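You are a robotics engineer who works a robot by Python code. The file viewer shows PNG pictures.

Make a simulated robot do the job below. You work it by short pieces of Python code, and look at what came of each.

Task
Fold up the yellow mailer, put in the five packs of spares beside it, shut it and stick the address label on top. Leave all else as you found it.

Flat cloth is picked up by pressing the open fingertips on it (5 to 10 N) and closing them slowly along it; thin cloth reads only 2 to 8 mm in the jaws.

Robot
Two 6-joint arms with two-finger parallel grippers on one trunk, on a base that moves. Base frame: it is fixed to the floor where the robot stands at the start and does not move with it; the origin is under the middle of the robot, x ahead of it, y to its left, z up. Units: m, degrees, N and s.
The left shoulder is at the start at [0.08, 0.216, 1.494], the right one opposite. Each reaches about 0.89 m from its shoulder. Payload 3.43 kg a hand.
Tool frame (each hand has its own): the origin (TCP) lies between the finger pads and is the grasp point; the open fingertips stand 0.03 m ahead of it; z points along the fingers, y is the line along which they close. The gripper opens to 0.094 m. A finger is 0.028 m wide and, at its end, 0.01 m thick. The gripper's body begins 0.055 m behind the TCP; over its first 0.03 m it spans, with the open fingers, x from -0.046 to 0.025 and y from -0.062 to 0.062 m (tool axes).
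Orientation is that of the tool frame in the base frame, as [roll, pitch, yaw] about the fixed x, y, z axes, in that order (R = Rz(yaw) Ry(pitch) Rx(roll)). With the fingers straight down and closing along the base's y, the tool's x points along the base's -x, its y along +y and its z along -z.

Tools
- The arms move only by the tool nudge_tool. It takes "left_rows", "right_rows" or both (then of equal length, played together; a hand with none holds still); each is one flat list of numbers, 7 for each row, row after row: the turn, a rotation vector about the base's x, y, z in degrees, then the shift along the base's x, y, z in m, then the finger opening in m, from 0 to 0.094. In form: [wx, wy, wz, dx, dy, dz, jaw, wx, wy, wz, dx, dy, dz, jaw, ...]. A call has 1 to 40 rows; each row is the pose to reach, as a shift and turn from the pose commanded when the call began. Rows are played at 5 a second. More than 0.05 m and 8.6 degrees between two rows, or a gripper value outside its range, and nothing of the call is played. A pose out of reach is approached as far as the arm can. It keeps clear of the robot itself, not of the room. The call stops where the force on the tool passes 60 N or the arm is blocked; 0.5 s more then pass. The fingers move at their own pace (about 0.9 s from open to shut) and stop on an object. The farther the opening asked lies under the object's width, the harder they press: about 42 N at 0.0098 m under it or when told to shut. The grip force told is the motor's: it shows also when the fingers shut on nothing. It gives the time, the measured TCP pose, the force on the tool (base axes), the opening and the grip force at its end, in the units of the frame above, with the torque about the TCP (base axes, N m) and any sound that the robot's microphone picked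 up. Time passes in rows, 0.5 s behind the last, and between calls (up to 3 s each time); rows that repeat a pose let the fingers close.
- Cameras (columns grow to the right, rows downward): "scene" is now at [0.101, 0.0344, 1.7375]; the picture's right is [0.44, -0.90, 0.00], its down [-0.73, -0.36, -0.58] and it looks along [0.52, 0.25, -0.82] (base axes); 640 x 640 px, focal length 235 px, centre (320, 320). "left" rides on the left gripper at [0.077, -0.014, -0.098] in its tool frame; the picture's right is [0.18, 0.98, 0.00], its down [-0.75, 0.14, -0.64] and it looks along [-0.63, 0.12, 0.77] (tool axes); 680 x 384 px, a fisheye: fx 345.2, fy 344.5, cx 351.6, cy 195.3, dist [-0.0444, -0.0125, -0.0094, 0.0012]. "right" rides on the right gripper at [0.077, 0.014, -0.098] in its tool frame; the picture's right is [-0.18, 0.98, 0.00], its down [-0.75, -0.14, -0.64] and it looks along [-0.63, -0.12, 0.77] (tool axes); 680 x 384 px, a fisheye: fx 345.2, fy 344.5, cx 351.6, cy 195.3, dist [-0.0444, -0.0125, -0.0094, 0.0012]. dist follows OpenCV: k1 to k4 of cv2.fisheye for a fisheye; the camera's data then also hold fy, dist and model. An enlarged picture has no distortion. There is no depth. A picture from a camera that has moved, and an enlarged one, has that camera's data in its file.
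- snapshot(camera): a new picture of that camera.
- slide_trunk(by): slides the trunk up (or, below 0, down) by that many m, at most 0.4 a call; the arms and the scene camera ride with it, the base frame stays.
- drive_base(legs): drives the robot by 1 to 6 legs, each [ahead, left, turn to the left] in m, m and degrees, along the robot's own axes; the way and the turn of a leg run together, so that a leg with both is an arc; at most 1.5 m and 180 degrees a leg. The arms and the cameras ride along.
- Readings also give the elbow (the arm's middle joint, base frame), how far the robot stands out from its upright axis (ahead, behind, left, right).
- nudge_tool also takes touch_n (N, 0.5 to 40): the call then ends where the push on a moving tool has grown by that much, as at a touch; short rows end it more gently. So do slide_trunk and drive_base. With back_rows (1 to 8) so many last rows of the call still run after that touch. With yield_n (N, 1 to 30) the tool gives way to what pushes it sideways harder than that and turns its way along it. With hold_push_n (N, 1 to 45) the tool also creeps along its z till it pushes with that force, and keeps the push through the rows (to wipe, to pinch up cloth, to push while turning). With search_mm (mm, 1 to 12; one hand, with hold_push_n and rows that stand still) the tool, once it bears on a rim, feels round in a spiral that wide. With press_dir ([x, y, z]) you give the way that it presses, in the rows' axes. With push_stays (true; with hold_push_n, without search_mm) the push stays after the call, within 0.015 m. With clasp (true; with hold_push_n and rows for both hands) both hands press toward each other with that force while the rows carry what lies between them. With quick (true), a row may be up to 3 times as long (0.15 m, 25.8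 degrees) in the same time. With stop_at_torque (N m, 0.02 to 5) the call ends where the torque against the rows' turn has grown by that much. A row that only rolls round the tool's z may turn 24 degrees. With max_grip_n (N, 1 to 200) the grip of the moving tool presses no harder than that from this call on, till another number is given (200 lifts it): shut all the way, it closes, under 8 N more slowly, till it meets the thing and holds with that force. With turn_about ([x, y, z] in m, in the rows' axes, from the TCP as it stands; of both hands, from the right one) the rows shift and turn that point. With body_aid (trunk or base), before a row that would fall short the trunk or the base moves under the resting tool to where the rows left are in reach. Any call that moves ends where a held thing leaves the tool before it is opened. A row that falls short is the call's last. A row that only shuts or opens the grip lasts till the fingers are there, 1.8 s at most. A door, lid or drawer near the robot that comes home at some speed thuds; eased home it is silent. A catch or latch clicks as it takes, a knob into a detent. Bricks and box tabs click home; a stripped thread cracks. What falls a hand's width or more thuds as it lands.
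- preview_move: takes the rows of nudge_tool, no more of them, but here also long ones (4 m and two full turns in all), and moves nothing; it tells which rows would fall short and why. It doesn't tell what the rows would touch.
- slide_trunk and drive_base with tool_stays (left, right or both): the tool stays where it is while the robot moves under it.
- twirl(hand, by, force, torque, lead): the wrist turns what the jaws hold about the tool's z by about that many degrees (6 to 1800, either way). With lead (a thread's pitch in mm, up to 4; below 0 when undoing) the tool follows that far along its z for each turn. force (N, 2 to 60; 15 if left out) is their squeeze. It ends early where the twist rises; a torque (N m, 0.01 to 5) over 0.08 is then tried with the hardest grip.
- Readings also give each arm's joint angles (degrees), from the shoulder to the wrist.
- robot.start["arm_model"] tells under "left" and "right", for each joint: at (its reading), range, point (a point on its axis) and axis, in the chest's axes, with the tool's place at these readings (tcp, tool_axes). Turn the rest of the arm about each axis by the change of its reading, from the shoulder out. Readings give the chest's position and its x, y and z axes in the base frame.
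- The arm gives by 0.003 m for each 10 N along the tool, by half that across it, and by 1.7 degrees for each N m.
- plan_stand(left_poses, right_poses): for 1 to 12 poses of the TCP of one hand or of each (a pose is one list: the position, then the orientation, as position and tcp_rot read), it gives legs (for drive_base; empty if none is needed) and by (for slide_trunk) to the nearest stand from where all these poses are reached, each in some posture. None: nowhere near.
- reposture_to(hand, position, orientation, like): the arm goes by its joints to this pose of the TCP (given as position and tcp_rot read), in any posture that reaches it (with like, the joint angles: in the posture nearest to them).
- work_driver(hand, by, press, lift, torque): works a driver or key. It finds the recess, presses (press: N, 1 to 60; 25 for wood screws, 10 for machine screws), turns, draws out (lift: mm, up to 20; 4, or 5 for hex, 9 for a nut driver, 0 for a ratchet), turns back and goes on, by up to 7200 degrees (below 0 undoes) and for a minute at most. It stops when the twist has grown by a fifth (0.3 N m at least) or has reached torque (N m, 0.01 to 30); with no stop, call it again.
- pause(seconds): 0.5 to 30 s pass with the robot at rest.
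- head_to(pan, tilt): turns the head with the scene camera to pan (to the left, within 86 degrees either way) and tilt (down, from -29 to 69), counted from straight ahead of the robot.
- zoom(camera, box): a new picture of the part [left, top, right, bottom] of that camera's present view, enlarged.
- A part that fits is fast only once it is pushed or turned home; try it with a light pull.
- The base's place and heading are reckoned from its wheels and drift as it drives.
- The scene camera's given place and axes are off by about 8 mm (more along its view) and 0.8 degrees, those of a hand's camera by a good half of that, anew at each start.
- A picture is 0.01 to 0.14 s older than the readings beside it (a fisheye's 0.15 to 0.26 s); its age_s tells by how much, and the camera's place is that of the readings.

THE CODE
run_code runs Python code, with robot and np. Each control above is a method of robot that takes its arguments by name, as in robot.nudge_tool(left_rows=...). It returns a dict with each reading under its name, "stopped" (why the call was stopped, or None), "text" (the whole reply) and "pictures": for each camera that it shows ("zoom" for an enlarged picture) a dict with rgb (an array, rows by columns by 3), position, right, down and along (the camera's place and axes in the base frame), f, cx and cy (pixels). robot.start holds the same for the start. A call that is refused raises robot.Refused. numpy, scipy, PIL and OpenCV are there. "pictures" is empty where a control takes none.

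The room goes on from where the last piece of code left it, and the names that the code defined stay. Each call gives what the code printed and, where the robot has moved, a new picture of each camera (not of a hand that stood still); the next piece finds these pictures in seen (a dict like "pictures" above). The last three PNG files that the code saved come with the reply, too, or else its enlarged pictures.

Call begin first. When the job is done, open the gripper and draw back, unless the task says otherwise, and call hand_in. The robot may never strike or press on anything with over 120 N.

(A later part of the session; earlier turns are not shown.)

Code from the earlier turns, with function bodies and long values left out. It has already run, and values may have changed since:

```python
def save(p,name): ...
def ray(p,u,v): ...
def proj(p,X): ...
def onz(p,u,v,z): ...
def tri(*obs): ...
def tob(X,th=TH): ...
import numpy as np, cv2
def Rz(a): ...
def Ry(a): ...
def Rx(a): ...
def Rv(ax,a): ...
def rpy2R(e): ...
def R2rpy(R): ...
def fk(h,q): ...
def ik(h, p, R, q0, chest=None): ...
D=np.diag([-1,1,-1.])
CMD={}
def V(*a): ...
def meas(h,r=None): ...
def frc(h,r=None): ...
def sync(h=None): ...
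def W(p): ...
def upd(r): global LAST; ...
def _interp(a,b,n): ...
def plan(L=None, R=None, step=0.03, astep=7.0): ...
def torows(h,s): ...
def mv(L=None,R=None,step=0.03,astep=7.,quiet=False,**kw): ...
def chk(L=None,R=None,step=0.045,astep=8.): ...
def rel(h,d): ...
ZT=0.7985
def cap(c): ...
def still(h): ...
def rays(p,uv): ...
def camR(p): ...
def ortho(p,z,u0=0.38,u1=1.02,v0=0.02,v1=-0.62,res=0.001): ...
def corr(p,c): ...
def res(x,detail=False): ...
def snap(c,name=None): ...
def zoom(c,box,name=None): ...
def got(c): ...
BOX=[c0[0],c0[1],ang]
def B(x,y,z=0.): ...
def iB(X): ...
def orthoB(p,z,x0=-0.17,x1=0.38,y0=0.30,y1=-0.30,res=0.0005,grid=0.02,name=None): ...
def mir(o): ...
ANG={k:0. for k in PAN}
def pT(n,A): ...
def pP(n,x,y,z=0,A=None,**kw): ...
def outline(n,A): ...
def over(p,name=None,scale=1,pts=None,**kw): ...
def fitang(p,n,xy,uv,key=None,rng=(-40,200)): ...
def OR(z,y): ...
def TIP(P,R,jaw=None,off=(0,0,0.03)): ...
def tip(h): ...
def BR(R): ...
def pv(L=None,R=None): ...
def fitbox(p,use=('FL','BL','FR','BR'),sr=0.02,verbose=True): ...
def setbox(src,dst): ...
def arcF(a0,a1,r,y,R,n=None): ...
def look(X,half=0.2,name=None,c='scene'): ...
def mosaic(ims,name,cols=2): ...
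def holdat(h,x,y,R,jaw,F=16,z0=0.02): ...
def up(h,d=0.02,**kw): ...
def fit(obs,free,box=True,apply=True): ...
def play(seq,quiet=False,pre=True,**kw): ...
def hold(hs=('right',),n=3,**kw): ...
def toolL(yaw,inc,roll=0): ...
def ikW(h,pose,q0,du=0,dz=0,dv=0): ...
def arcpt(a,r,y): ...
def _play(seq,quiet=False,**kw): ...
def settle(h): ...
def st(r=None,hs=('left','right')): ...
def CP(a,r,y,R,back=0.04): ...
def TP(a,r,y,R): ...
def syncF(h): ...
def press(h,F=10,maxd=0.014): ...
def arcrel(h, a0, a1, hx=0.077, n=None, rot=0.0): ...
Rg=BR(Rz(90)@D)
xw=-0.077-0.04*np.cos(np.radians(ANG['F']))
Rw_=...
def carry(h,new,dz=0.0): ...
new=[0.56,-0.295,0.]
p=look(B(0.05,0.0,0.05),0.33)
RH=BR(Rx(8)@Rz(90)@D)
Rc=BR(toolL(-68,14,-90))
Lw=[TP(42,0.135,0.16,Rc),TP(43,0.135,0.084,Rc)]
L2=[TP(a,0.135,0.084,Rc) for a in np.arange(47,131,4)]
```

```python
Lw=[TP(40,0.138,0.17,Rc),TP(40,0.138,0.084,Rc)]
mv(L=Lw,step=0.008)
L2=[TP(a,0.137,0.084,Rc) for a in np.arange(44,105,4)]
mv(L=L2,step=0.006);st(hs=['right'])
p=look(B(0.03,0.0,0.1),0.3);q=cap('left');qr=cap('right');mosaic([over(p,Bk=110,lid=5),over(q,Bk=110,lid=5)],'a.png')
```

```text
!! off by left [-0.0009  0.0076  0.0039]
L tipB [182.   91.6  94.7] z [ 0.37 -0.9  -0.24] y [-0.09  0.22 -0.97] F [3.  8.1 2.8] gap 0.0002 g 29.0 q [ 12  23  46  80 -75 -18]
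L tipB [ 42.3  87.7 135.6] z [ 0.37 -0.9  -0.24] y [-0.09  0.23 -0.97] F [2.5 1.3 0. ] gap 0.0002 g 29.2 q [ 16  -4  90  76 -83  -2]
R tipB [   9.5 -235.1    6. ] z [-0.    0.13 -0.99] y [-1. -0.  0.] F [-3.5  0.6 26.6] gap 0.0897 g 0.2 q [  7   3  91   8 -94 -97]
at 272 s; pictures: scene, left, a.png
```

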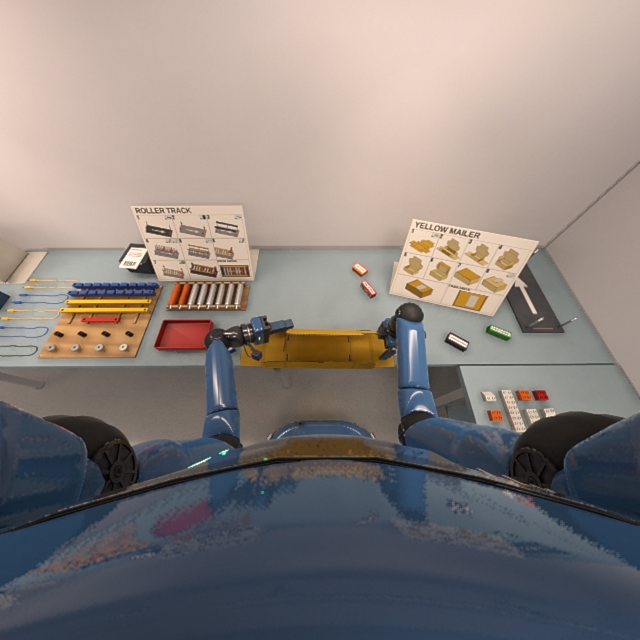

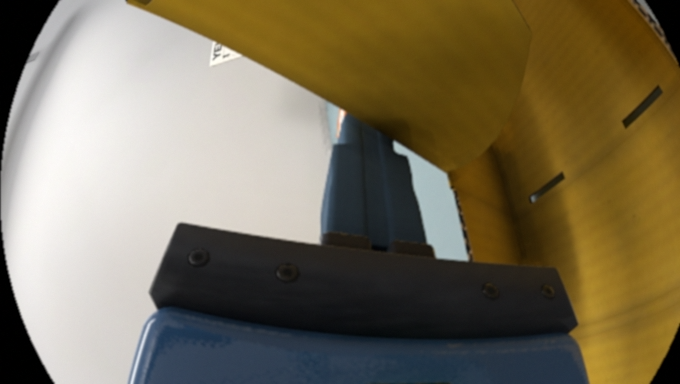

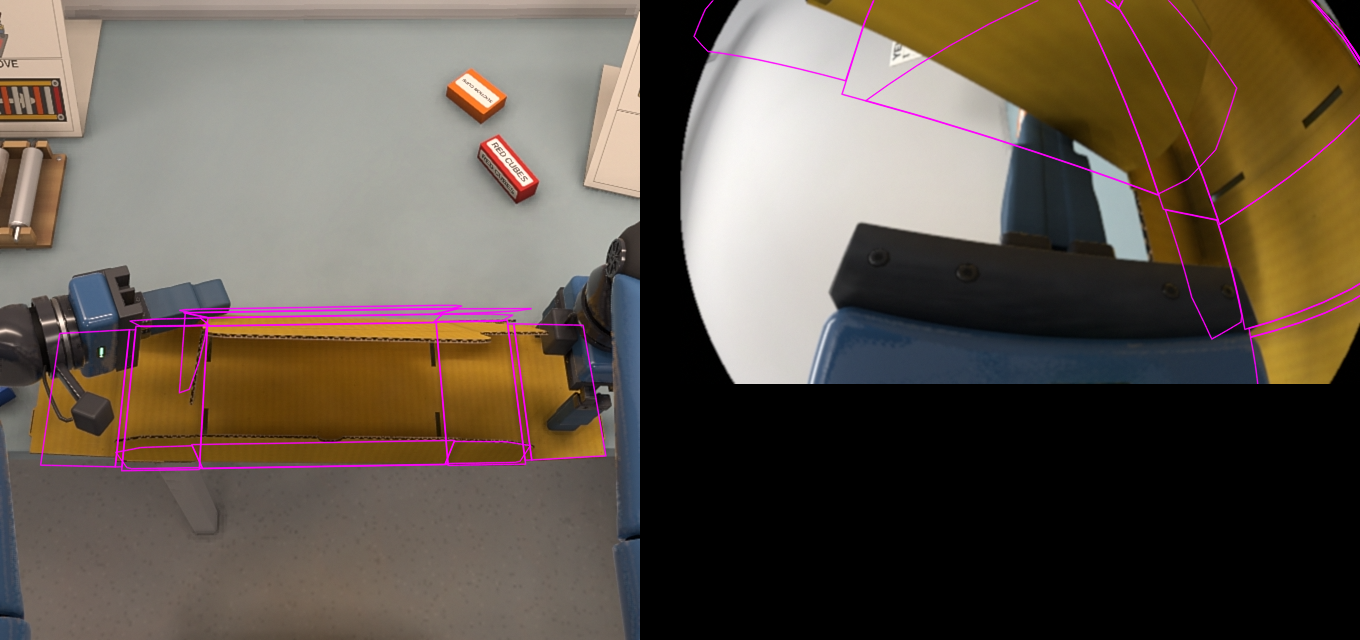

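```python
L2=[CP(108,0.135,0.111,Rc,0.025)]+[CP(a,0.134,0.111,Rc,0.025) for a in np.arange(112,129,4)]
mv(L=L2,step=0.004);st(hs=['right'])
p=look(B(0.0,0.0,0.1),0.3);q=cap('left');qr=cap('right');mosaic([over(p,Bk=130,lid=8),over(q,Bk=130,lid=8),p['rgb'],over(qr,Bk=130,lid=8)],'a.png')
```

```text
L tipB [  0.8  90.8 103.2] z [ 0.37 -0.9  -0.24] y [-0.09  0.23 -0.97] F [ 2.7 -0.7  1.5] gap 0.0002 g 29.1 q [ 19  -9  89  77 -84  -9]
R tipB [   9.5 -235.2    6. ] z [-0.    0.13 -0.99] y [-1.   -0.01 -0.  ] F [-4.3  0.3 25.8] gap 0.0897 g 0.2 q [  7   3  91   8 -94 -97]
at 276 s; pictures: scene, left, a.png
```

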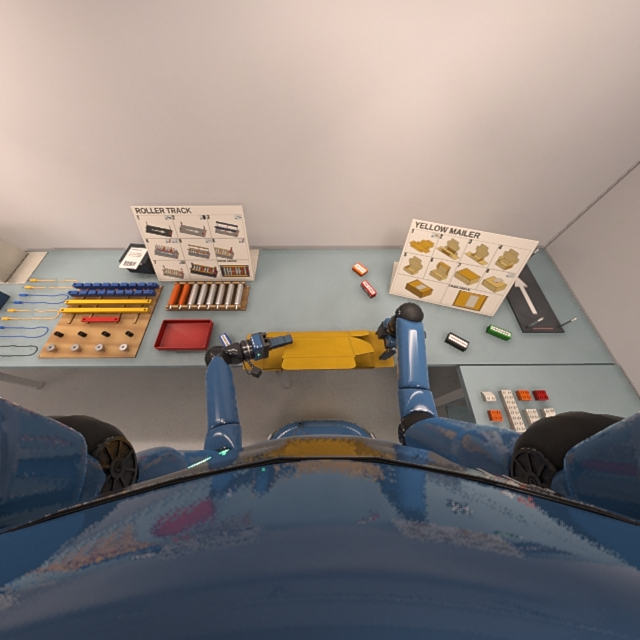

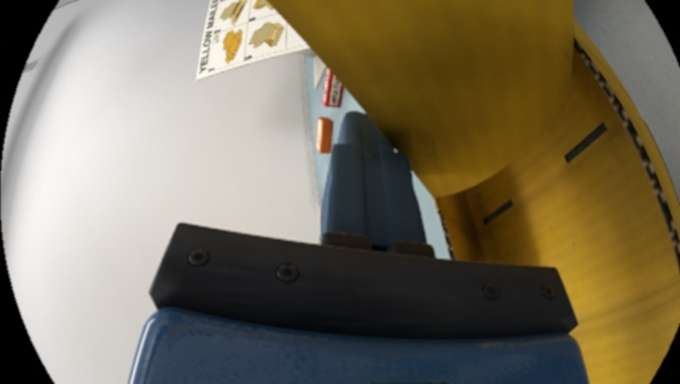

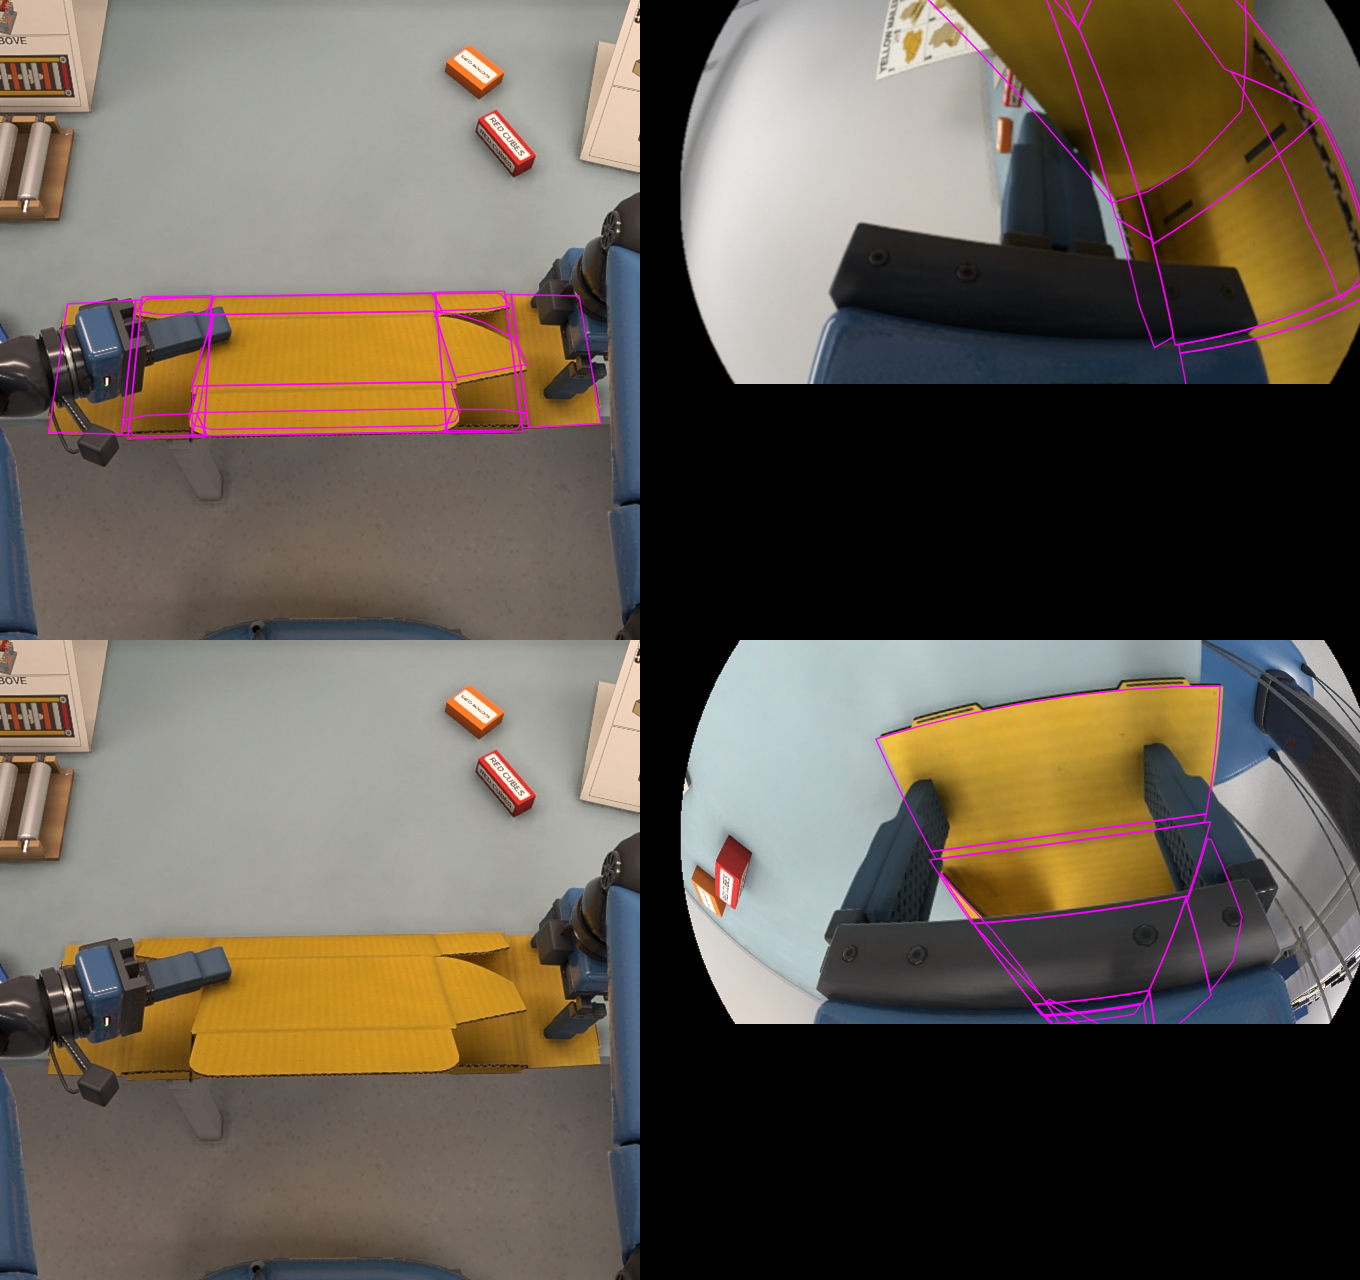

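```python
mv(L=[CP(132.5,0.132,0.111,Rc,0.025)],step=0.004);hold(('left',),4)
p1=look(B(0.0,0.0,0.1),0.3)
mv(L=[CP(a,0.133,0.111,Rc,0.025) for a in np.arange(128,70,-4)],step=0.006);st(hs=['right'])
p=look(B(0.0,0.0,0.1),0.3);q=cap('left');mosaic([over(p1,Bk=134,lid=8),over(q,Bk=90,lid=0),over(p,Bk=90,lid=0),p['rgb']],'a.png')
```

```text
L tipB [-5.  90.9 96.3] z [ 0.37 -0.9  -0.24] y [-0.09  0.23 -0.97] F [ 2.  -0.3  4.8] gap 0.0002 g 28.7 q [ 20 -10  88  77 -84 -11]
L tipB [126.   88.7 122.2] z [ 0.37 -0.9  -0.24] y [-0.09  0.23 -0.97] F [ 0.1 -0.4 -0.2] gap 0.0002 g 29.3 q [ 13  10  71  77 -79  -7]
R tipB [   9.5 -235.2    6. ] z [-0.    0.13 -0.99] y [-1.   -0.01 -0.  ] F [-3.4  0.1 25.2] gap 0.0897 g 0.5 q [  7   3  91   8 -94 -97]
at 285 s; pictures: scene, left, a.png
```

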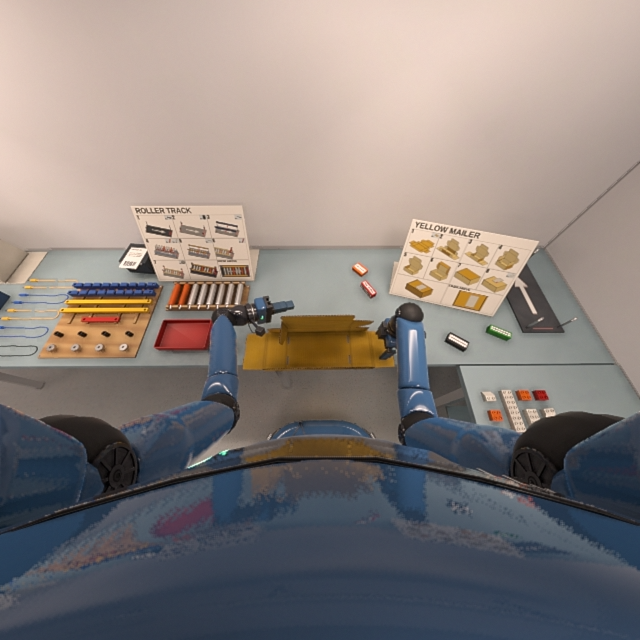

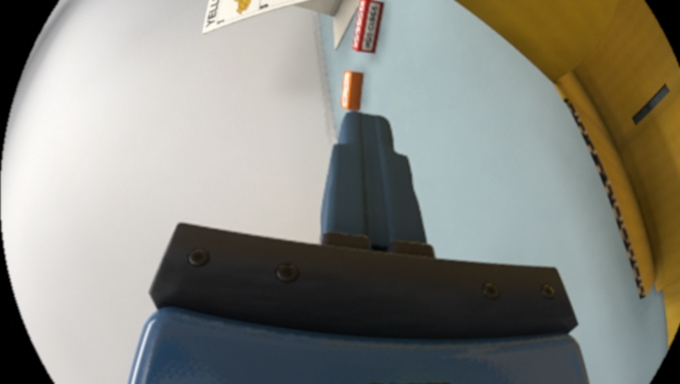

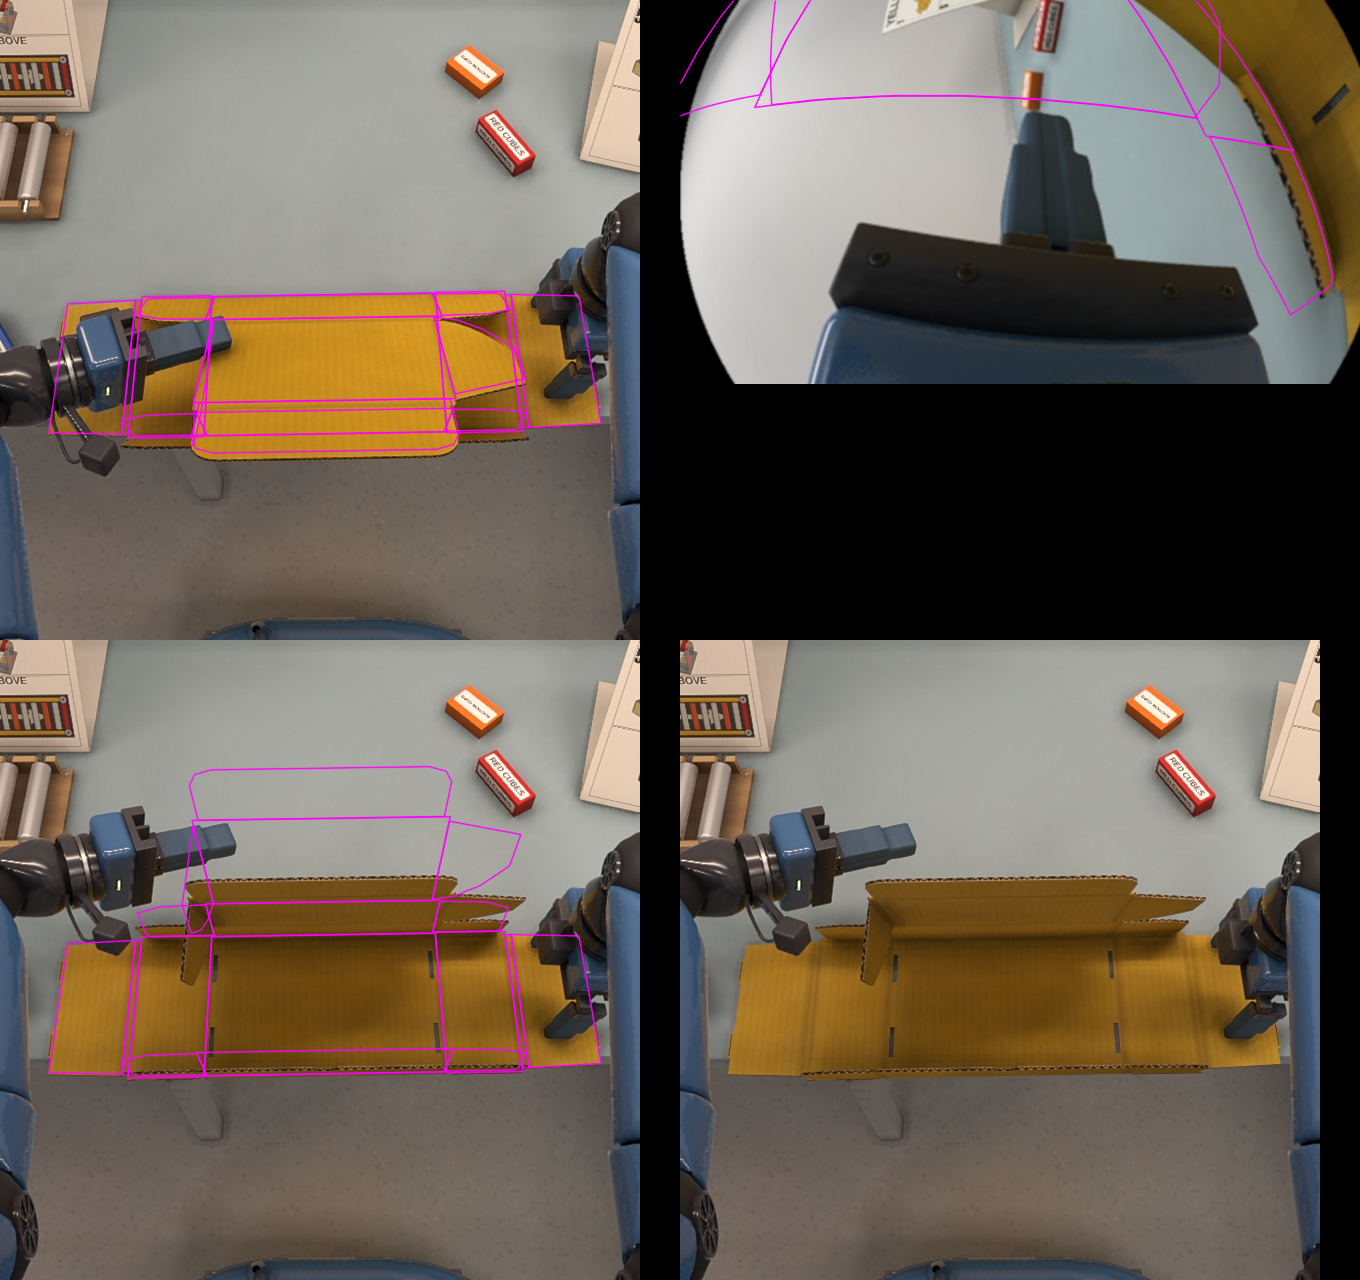

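```python
ANG.update(Bk=108,lid=3,F=73,wL=78)
fit([(p,'floor',(40.5,114.2),(215,328)),(p,'floor',(40.5,-114.2),(431,324)),(p,'floor',(-40.5,114.2),(212,402)),(p,'floor',(-40.5,-114.2),(437,398)),(p,'F',(-133,-190),(527,428)),(p,'F',(-133,190),(122,433)),
 (p,'lid',(272,-176),(526,258)),(p,'tuck',(372,0),(320,238)),(p,'Bk',(134,190),(137,287)),(q,'Bk',(134,190),(643,298)),(q,'Bk',(152,118),(559,82)),(p,'wL',(218,176),(182,339))],['Bk','lid','F','wL'])
Lw=[TP(70,0.135,0.165,Rc),TP(95,0.22,0.17,Rc),TP(122,0.238,0.16,Rc),TP(122,0.238,0.082,Rc)]
L2=[TP(a,0.238,0.082,Rc) for a in np.arange(118,87,-3)]
chk(L=Lw+L2)
mv(L=Lw,step=0.015)
mv(L=L2,step=0.008)
p1=look(B(0.03,0.0,0.1),0.3)
mv(L=[TP(a,0.238,0.082,Rc) for a in np.arange(92,116,4)],step=0.01)
p=look(B(0.03,0.0,0.1),0.3);q=cap('left');mosaic([over(p1,Bk=86,lid=-2),over(p,Bk=92,lid=0)],'a.png')
```

```text
BOX [ 0.5517 -0.2961 -0.3559] {'Bk': 106.1, 'lid': 1.6, 'F': 78.1, 'wL': 71.9} res [ 3.1  3.4  1.8  2.3  3.   1.1  4.   4.1  1.7  5.3 13.5  2.5]
left 21 bad [] qend [ 13.   1. 102.  74. -84.  16.] min [  13.  -19.   68.   74. -105.   -9.] max [ 36.  13. 115.  77. -83.  16.] maxstep 12.0
L tipB [-51.2  83.4 202.5] z [ 0.37 -0.9  -0.25] y [-0.09  0.23 -0.97] F [ 0.  -0.2  0.1] gap 0.0002 g 29.5 q [ 21 -20 116  76 -90   6]
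L tipB [ 84.8  83.2 239.8] z [ 0.37 -0.9  -0.24] y [-0.09  0.23 -0.97] F [-0.2  0.8  0.1] gap 0.0002 g 29.7 q [ 14   1 103  74 -85  16]
L tipB [-14.2  84.4 221.4] z [ 0.37 -0.9  -0.24] y [-0.09  0.23 -0.97] F [ 0.4  0.1 -0.4] gap 0.0002 g 28.8 q [ 18 -14 115  75 -88  11]
at 298 s; pictures: scene, left, a.png
```

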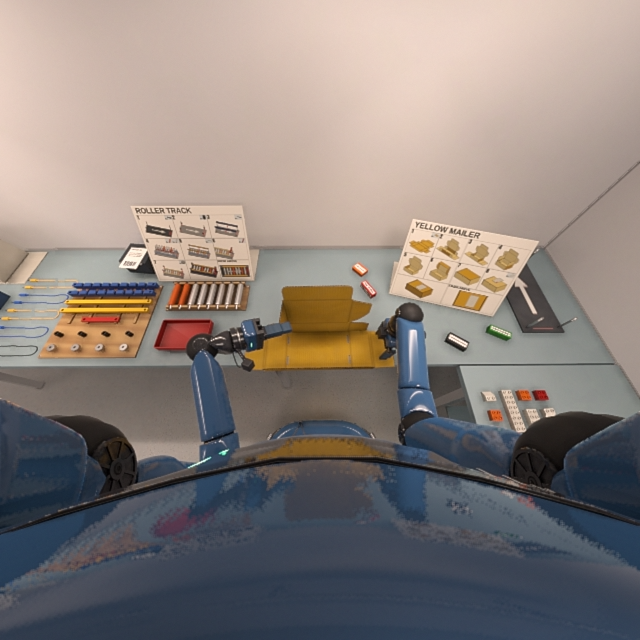

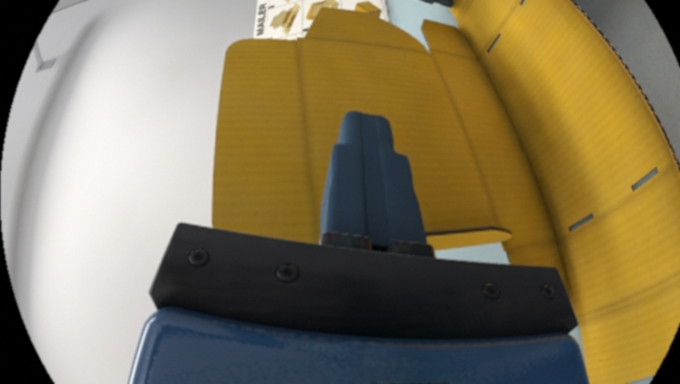

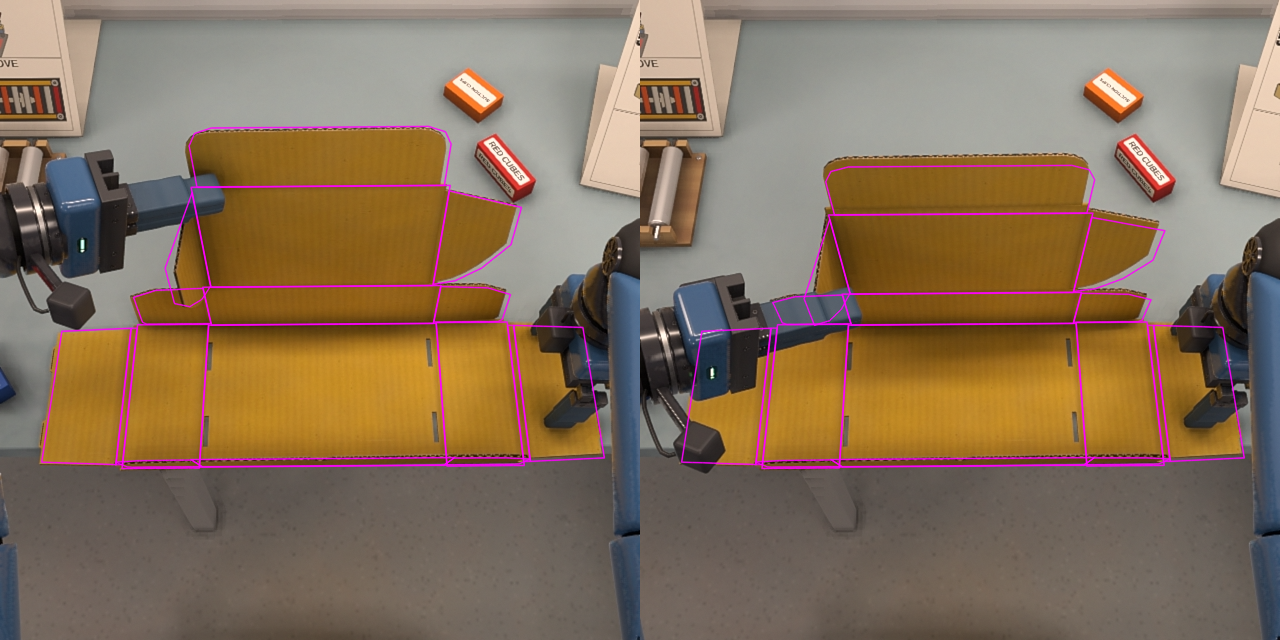

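```python
ANG.update(Bk=90,lid=0,F=79)
Rf=BR(toolL(-48,35,-90))
mv(L=[TIP(B(-0.04,0.19,0.20),Rc),TIP(B(-0.115,0.12,0.12),Rf)],step=0.025)
RH=BR(Ry(-10)@D)
up('right',0.02)
Rw_=[TIP(B(0.0,-0.235,0.075),BR(Ry(-8)@Rz(60)@D),0.07),TIP(B(0.01,-0.17,0.07),RH),TIP(B(0.012,-0.045,0.05),RH)]
chk(R=Rw_); mv(R=Rw_,step=0.02)
holdat('right',0.012,-0.045,RH,0.07,F=24)
p=look(B(0.03,0.0,0.05),0.3);over(p,'a.png');
```

```text
Traceback (most recent call last):
  File "code55", line 4, in <module>
    mv(L=[TIP(B(-0.04,0.19,0.20),Rc),TIP(B(-0.115,0.12,0.12),Rf)],step=0.025)
    ~~^^^^^^^^^^^^^^^^^^^^^^^^^^^^^^^^^^^^^^^^^^^^^^^^^^^^^^^^^^^^^^^^^^^^^^^
  File "code30", line 8, in play
    if 'fall short' in t: raise RuntimeError(t)
                          ^^^^^^^^^^^^^^^^^^^^^
RuntimeError: left hand would fall short: row 7, 8, 9, 10, 11 (row 7: the arm would meet the robot's body; short by 0.019 m and 4.0 degrees; no clear posture reaches the last pose from here; it does with the base 0.1 m ahead and 0.0 to the left; it does with the tool turned by [6.0, 14.0, 0.0] degrees about the base axes; with body_aid the robot looks for a place from which the rows are in reach)
at 298 s; pictures: scene
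```

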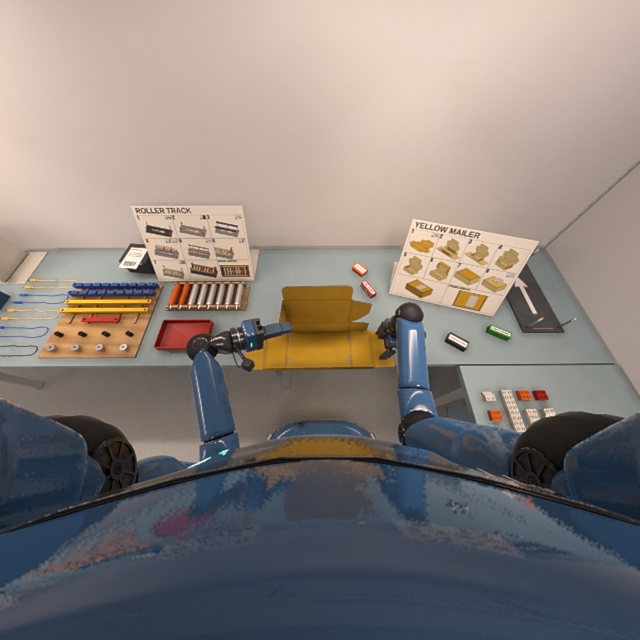

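```python
Rf=BR(toolL(-55,42,-90))
mv(L=[TIP(B(-0.07,0.085,0.20),Rc),TIP(B(-0.112,0.065,0.11),Rf),TIP(B(-0.112,0.065,0.058),Rf)],step=0.025)
RH=BR(Ry(-10)@D)
up('right',0.02)
Rw_=[TIP(B(0.0,-0.235,0.075),BR(Ry(-8)@Rz(60)@D),0.07),TIP(B(0.01,-0.17,0.07),RH),TIP(B(0.012,-0.045,0.05),RH)]
chk(R=Rw_); mv(R=Rw_,step=0.02)
holdat('right',0.012,-0.045,RH,0.07,F=24)
p=look(B(0.03,0.0,0.05),0.3);over(p,'a.png');
```

```text
Traceback (most recent call last):
  File "code56", line 3, in <module>
    mv(L=[TIP(B(-0.07,0.085,0.20),Rc),TIP(B(-0.112,0.065,0.11),Rf),TIP(B(-0.112,0.065,0.058),Rf)],step=0.025)
    ~~^^^^^^^^^^^^^^^^^^^^^^^^^^^^^^^^^^^^^^^^^^^^^^^^^^^^^^^^^^^^^^^^^^^^^^^^^^^^^^^^^^^^^^^^^^^^^^^^^^^^^^^
  File "code30", line 8, in play
    if 'fall short' in t: raise RuntimeError(t)
                          ^^^^^^^^^^^^^^^^^^^^^
RuntimeError: left hand would fall short: row 4, 5, 6, 7, 8, 9, 10, 11 (row 4: the arm would meet the robot's body; short by 0.021 m and 6.0 degrees; another posture of the arm reaches the last pose; with body_aid the robot looks for a place from which the rows are in reach)
at 298 s; pictures: scene
```

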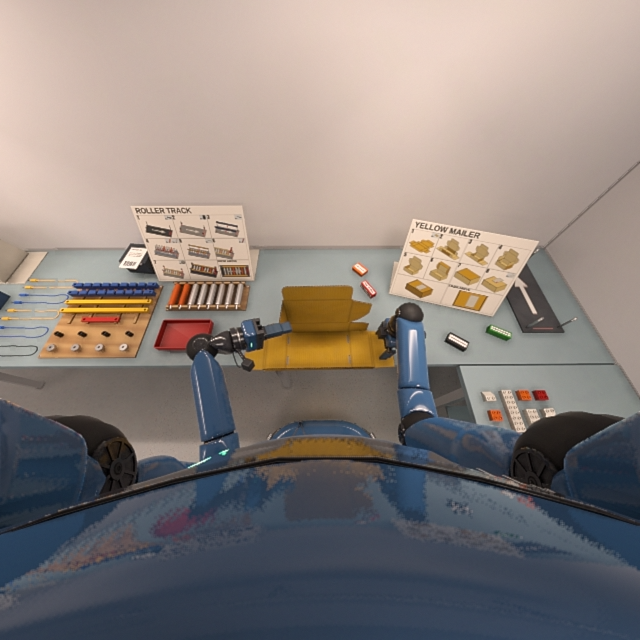

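```python
up('right',0.06)
r=upd(robot.drive_base(legs=[[-0.08,0,0]],tool_stays='both')); sync(); st(); print(r['robot x, y, heading'],r['chest position'])
r=upd(robot.head_to(pan=0,tilt=58))
p=look(B(0.03,0.0,0.05),0.3);over(p,'a.png');
```

```text
L tipB [ -9.6  82.8 220.6] z [ 0.37 -0.9  -0.25] y [-0.09  0.23 -0.97] F [ 0.3 -0.4  0.3] gap 0.0002 g 28.7 q [ 14  -2 103  74 -85  13]
R tipB [  15.  -232.4   51.9] z [-0.    0.14 -0.99] y [-1. -0.  0.] F [-0.5 -0.5  0.5] gap 0.0896 g 0.1 q [  6  15  83   8 -99 -95]
[0.1657, -0.2529, 25.1] [0.1648, -0.2532, 1.4146]
at 303 s; pictures: scene, right, left, a.png
```

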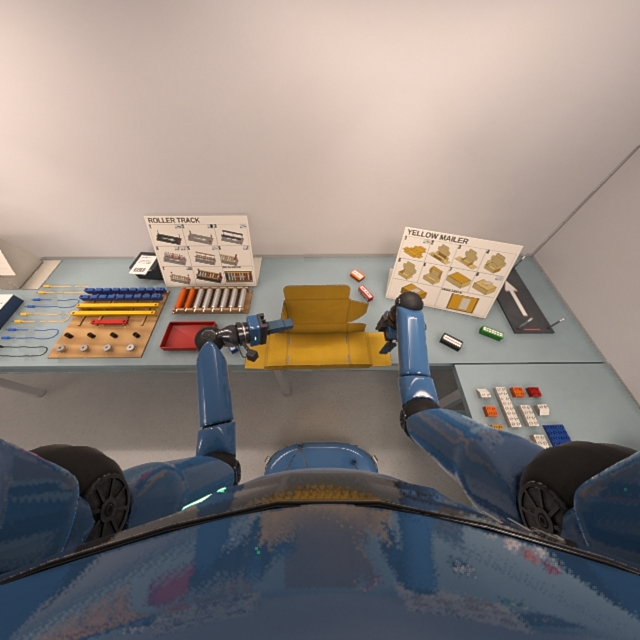

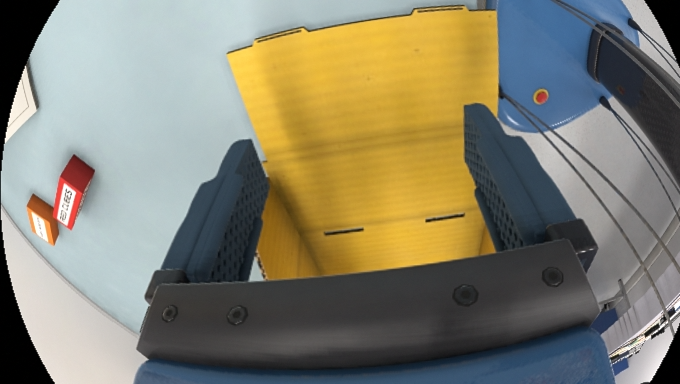

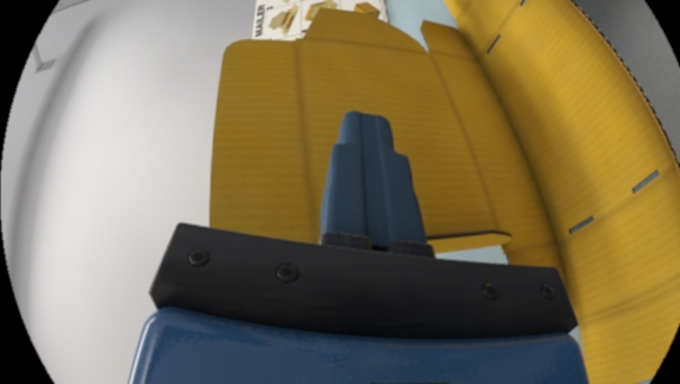

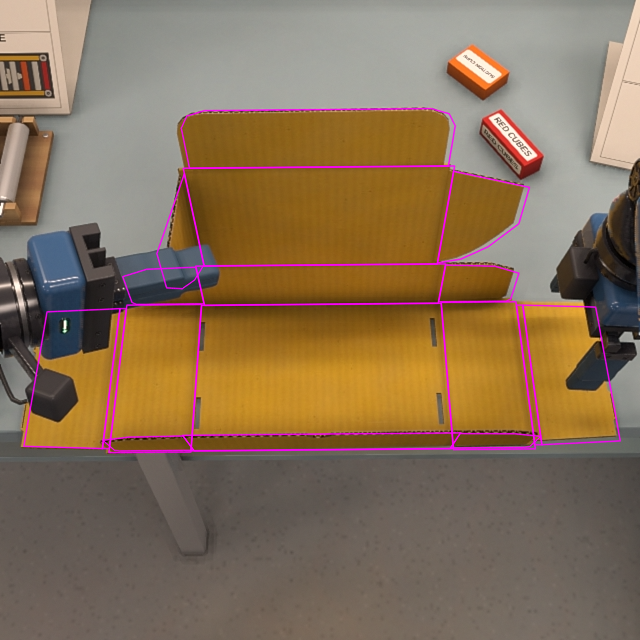

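```python
def syncF(h):
    p,R=meas(h);F=frc(h)
    if np.linalg.norm(F)<2.5: F=F*0
    Fl=R.T@F;CMD[h]=(p-R@(Fl*V(0.00015,0.00015,0.0003)),R)
fitbox(p,sr=0.01)
RH=BR(Ry(-10)@D)
Rw_=[TIP(B(0.0,-0.235,0.075),BR(Ry(-8)@Rz(60)@D),0.07),TIP(B(0.01,-0.17,0.07),RH),TIP(B(0.012,-0.045,0.05),RH)]
Rf=BR(toolL(-45,42,-90))
mv(L=[TIP(B(-0.07,0.11,0.20),Rc),TIP(B(-0.112,0.075,0.11),Rf),TIP(B(-0.112,0.075,0.058),Rf)],step=0.025)
mv(R=Rw_,step=0.02)
holdat('right',0.012,-0.045,RH,0.07,F=24)
mv(L=arcF(62,124,0.060,0.07,Rf),step=0.005)
p1=look(B(0.0,0.0,0.05),0.25)
mv(L=arcF(120,62,0.062,0.07,Rf),step=0.008)
p=look(B(0.0,0.0,0.05),0.25);mosaic([over(p1,F=128),over(p,F=90)],'a.png')
```

```text
FL 0.88 [-0.0003  0.0028]
BL 0.86 [-0.0003  0.0038]
FR 0.88 [0.0022 0.0027]
BR 0.85 [0.0022 0.0037]
BOX [ 0.5527 -0.2928  0.2799] res 0.0001
!! off by left [-0.0035 -0.0017  0.0025]
L tipB [-115.3   73.4   60.6] z [ 0.54 -0.52 -0.67] y [-0.47  0.47 -0.75] F [-0.4 -0.1 -0.6] gap 0.0002 g 29.6 q [ -3 -25 112  38 -53  35]
R tipB [ 10.4 -45.1  50.1] z [ 0.17 -0.   -0.99] y [-0.01  1.   -0.  ] F [-0.4  0.5  1.5] gap 0.0707 g 0.1 q [-24  14  84  -4 -89  23]
right press [-2.9 -3.8 21.8] tip [  9.8 -45.8   6.1]
!! off by left [-0.0049 -0.0016  0.0033]
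L tipB [-48.2  68.3  55.2] z [ 0.53 -0.52 -0.66] y [-0.47  0.47 -0.75] F [-3.7 -0.1  1.4] gap 0.0002 g 29.1 q [ -3 -14 103  37 -54  36]
L tipB [-107.8   68.6   57.2] z [ 0.54 -0.52 -0.66] y [-0.47  0.47 -0.75] F [-0.6  0.8 -0.4] gap 0.0002 g 29.3 q [ -5 -24 110  37 -52  36]
at 327 s; pictures: scene, right, left, a.png
```

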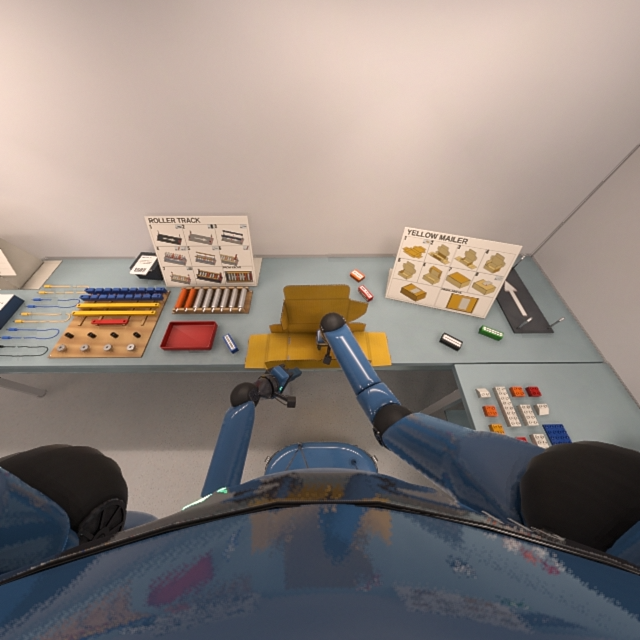

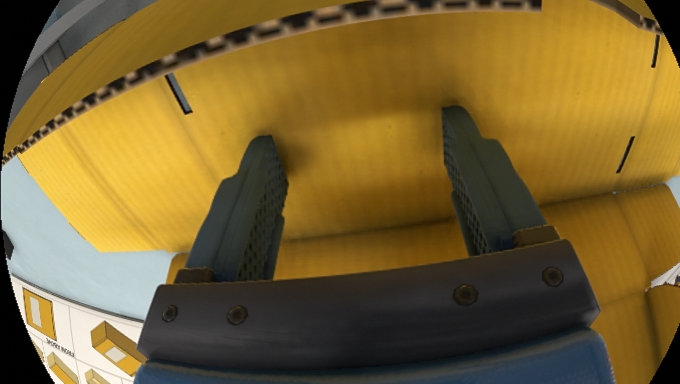

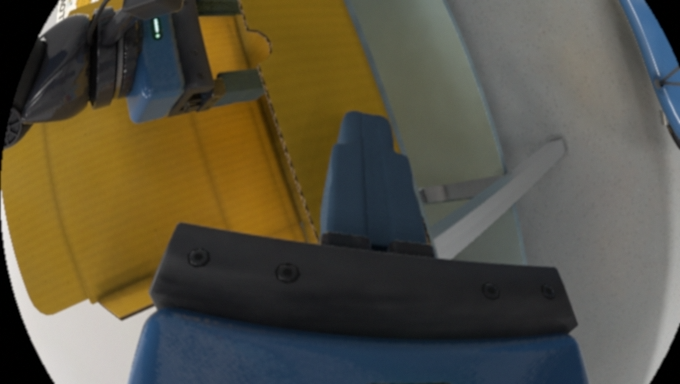

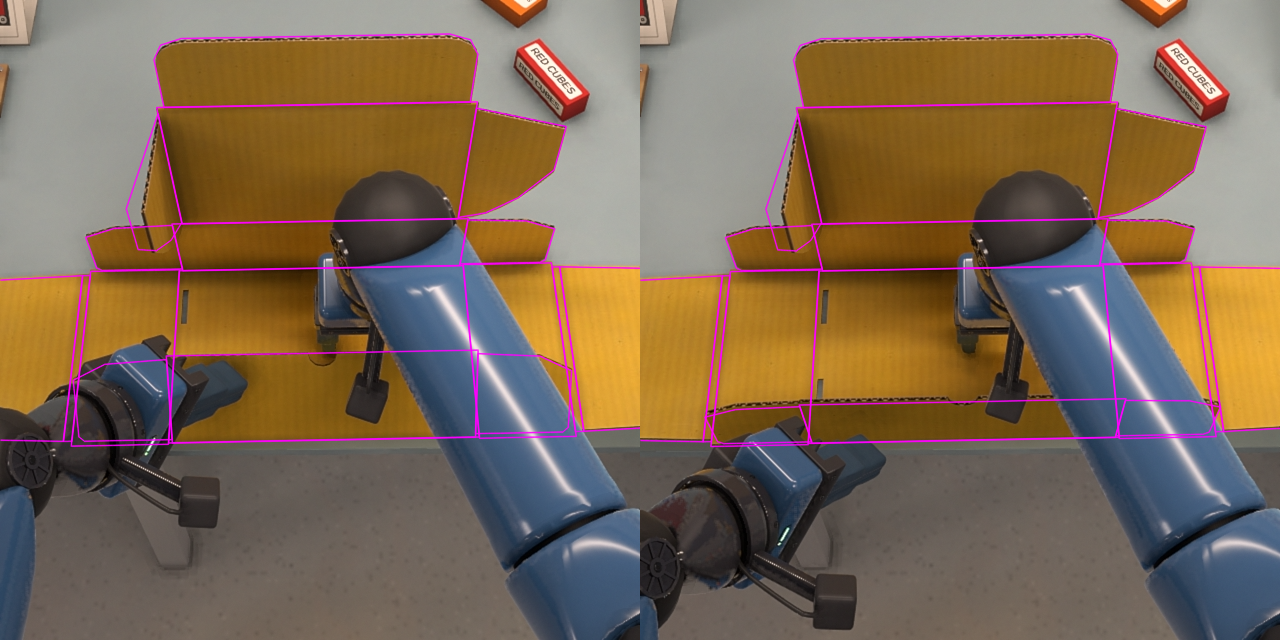

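```python
ANG.update(F=92,wL=84)
settle('left')
def earpath(front,side,R,es,rA=0.060,rB=0.042,z=0.032,hw=0.011):
    # returns tip waypoints; side=+1 left, -1 right
    sx=-1 if front else 1;out=[]
    for e in es:
        s,c=np.sin(np.radians(e)),np.cos(np.radians(e))
        if e<=90: r=rA;cx=+hw     # leading corner
        else: r=rB;cx=-hw
        # local: a = inward along x (away from wall), b = outward along y
        a=r*s-cx-0.002*c; b=r*c+0.004+0.002*s
        out.append(TIP(B(sx*(0.077-a),side*(0.118+b),z),R))
    return out
Re=BR(toolL(-80,25,-90))
Lw=[TIP(B(-0.125,0.12,0.07),Rf),TIP(B(-0.115,0.185,0.05),Re),earpath(True,1,Re,[-15])[0]]
L2=earpath(True,1,Re,np.arange(-5,136,7))
chk(L=Lw+L2)
mv(L=Lw,step=0.015)
mv(L=L2,step=0.004)
p1=look(B(-0.03,0.1,0.03),0.16);q1=cap('left')
mv(L=earpath(True,1,Re,[125,115,105,95])+[TIP(B(-0.024,0.15,0.034),Re)],step=0.006)
p=look(B(-0.03,0.1,0.03),0.16);q=cap('left');mosaic([over(p1,eFL=135),over(q1,eFL=135),over(p,eFL=90),over(q,eFL=90)],'a.png')
```

```text
resync left [-0.002  -0.0013  0.0006]
left 29 bad [] qend [ 15.   7.  65.  65. -87. -18.] min [   3.  -26.   60.   41. -105.  -25.] max [ 34.  11. 114.  65. -57.  29.] maxstep 13.0
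L tipB [-106.9  179.6   33.9] z [ 0.16 -0.89 -0.42] y [-0.08  0.42 -0.91] F [ 0.1 -0.3  0.6] gap 0.0002 g 29.1 q [  32    2   73   59 -102  -24]
L tipB [-35.6  94.5  34.1] z [ 0.16 -0.89 -0.43] y [-0.08  0.42 -0.9 ] F [0.9 1.4 0.2] gap 0.0002 g 29.0 q [ 15   7  66  65 -87 -17]
L tipB [-24.8 150.5  34.9] z [ 0.16 -0.89 -0.43] y [-0.08  0.42 -0.9 ] F [ 0.2 -0.1 -0.8] gap 0.0002 g 28.9 q [ 23  12  59  62 -93 -22]
at 343 s; pictures: scene, left, a.png
```

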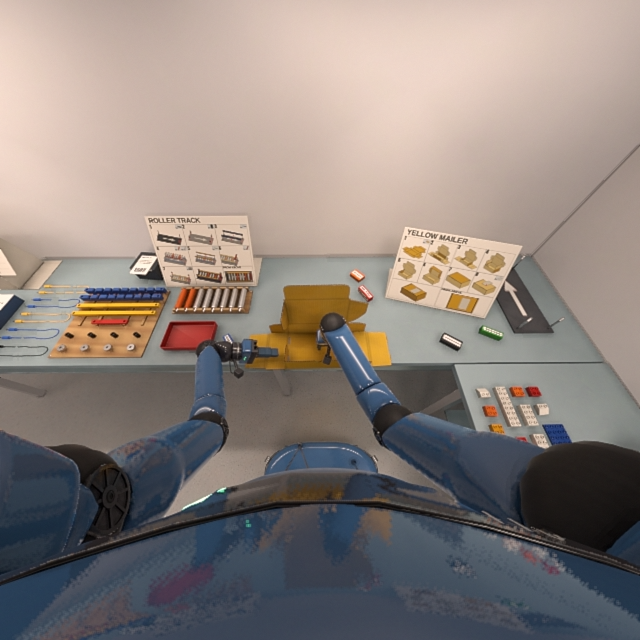

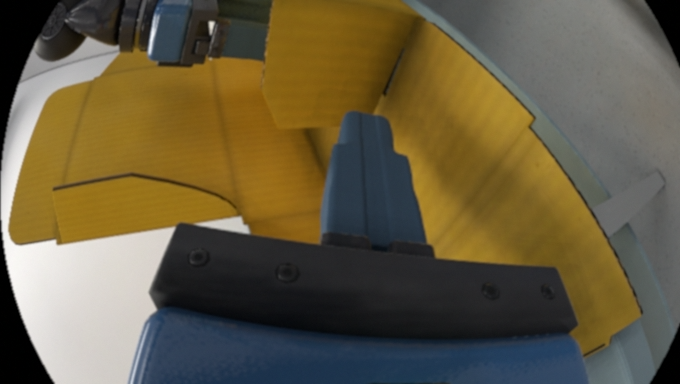

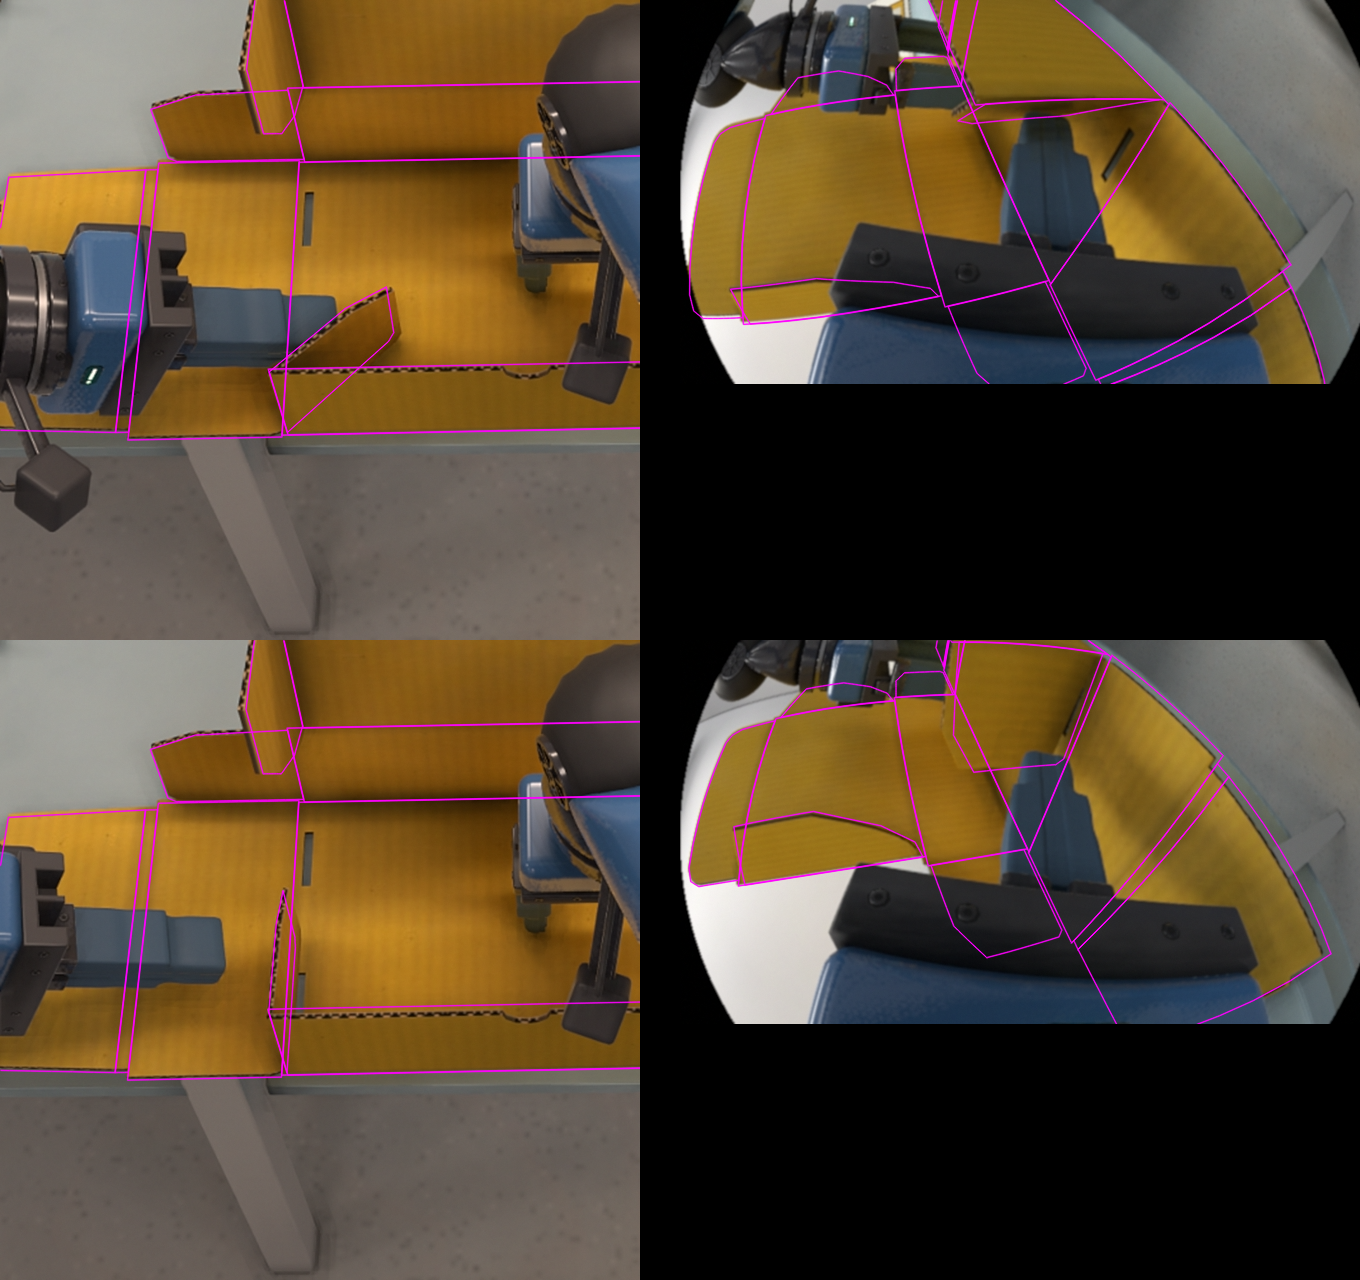

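```python
ANG.update(F=89,eFL=92)
press('right',9)
r=upd(robot.slide_trunk(by=-0.075,tool_stays='both')); hold(('left','right'),3); syncF('left');syncF('right')
press('right',22)
Re=BR(toolL(-74,25,-90))
Lw=[TIP(B(-0.02,0.215,0.045),Re),TIP(B(0.108,0.218,0.045),Re),earpath(False,1,Re,[-17])[0]]
L2=earpath(False,1,Re,np.arange(-5,136,7))
chk(L=Lw+L2); pv(L=Lw+L2[::3])
```

```text
right press [-1.7 -2.6 10.8] tip [ 10.1 -45.5   6.1]
right press [-2.1 -2.9 20.8] tip [ 10.  -45.6   6.1]
left 27 bad [] qend [ 13.  11.  73.  65. -84.  -3.] min [  13.    9.   40.   64. -102.  -17.] max [ 31.  34.  78.  65. -84.  -3.] maxstep 17.0
every row is in reach
at 352 s; pictures: scene
```

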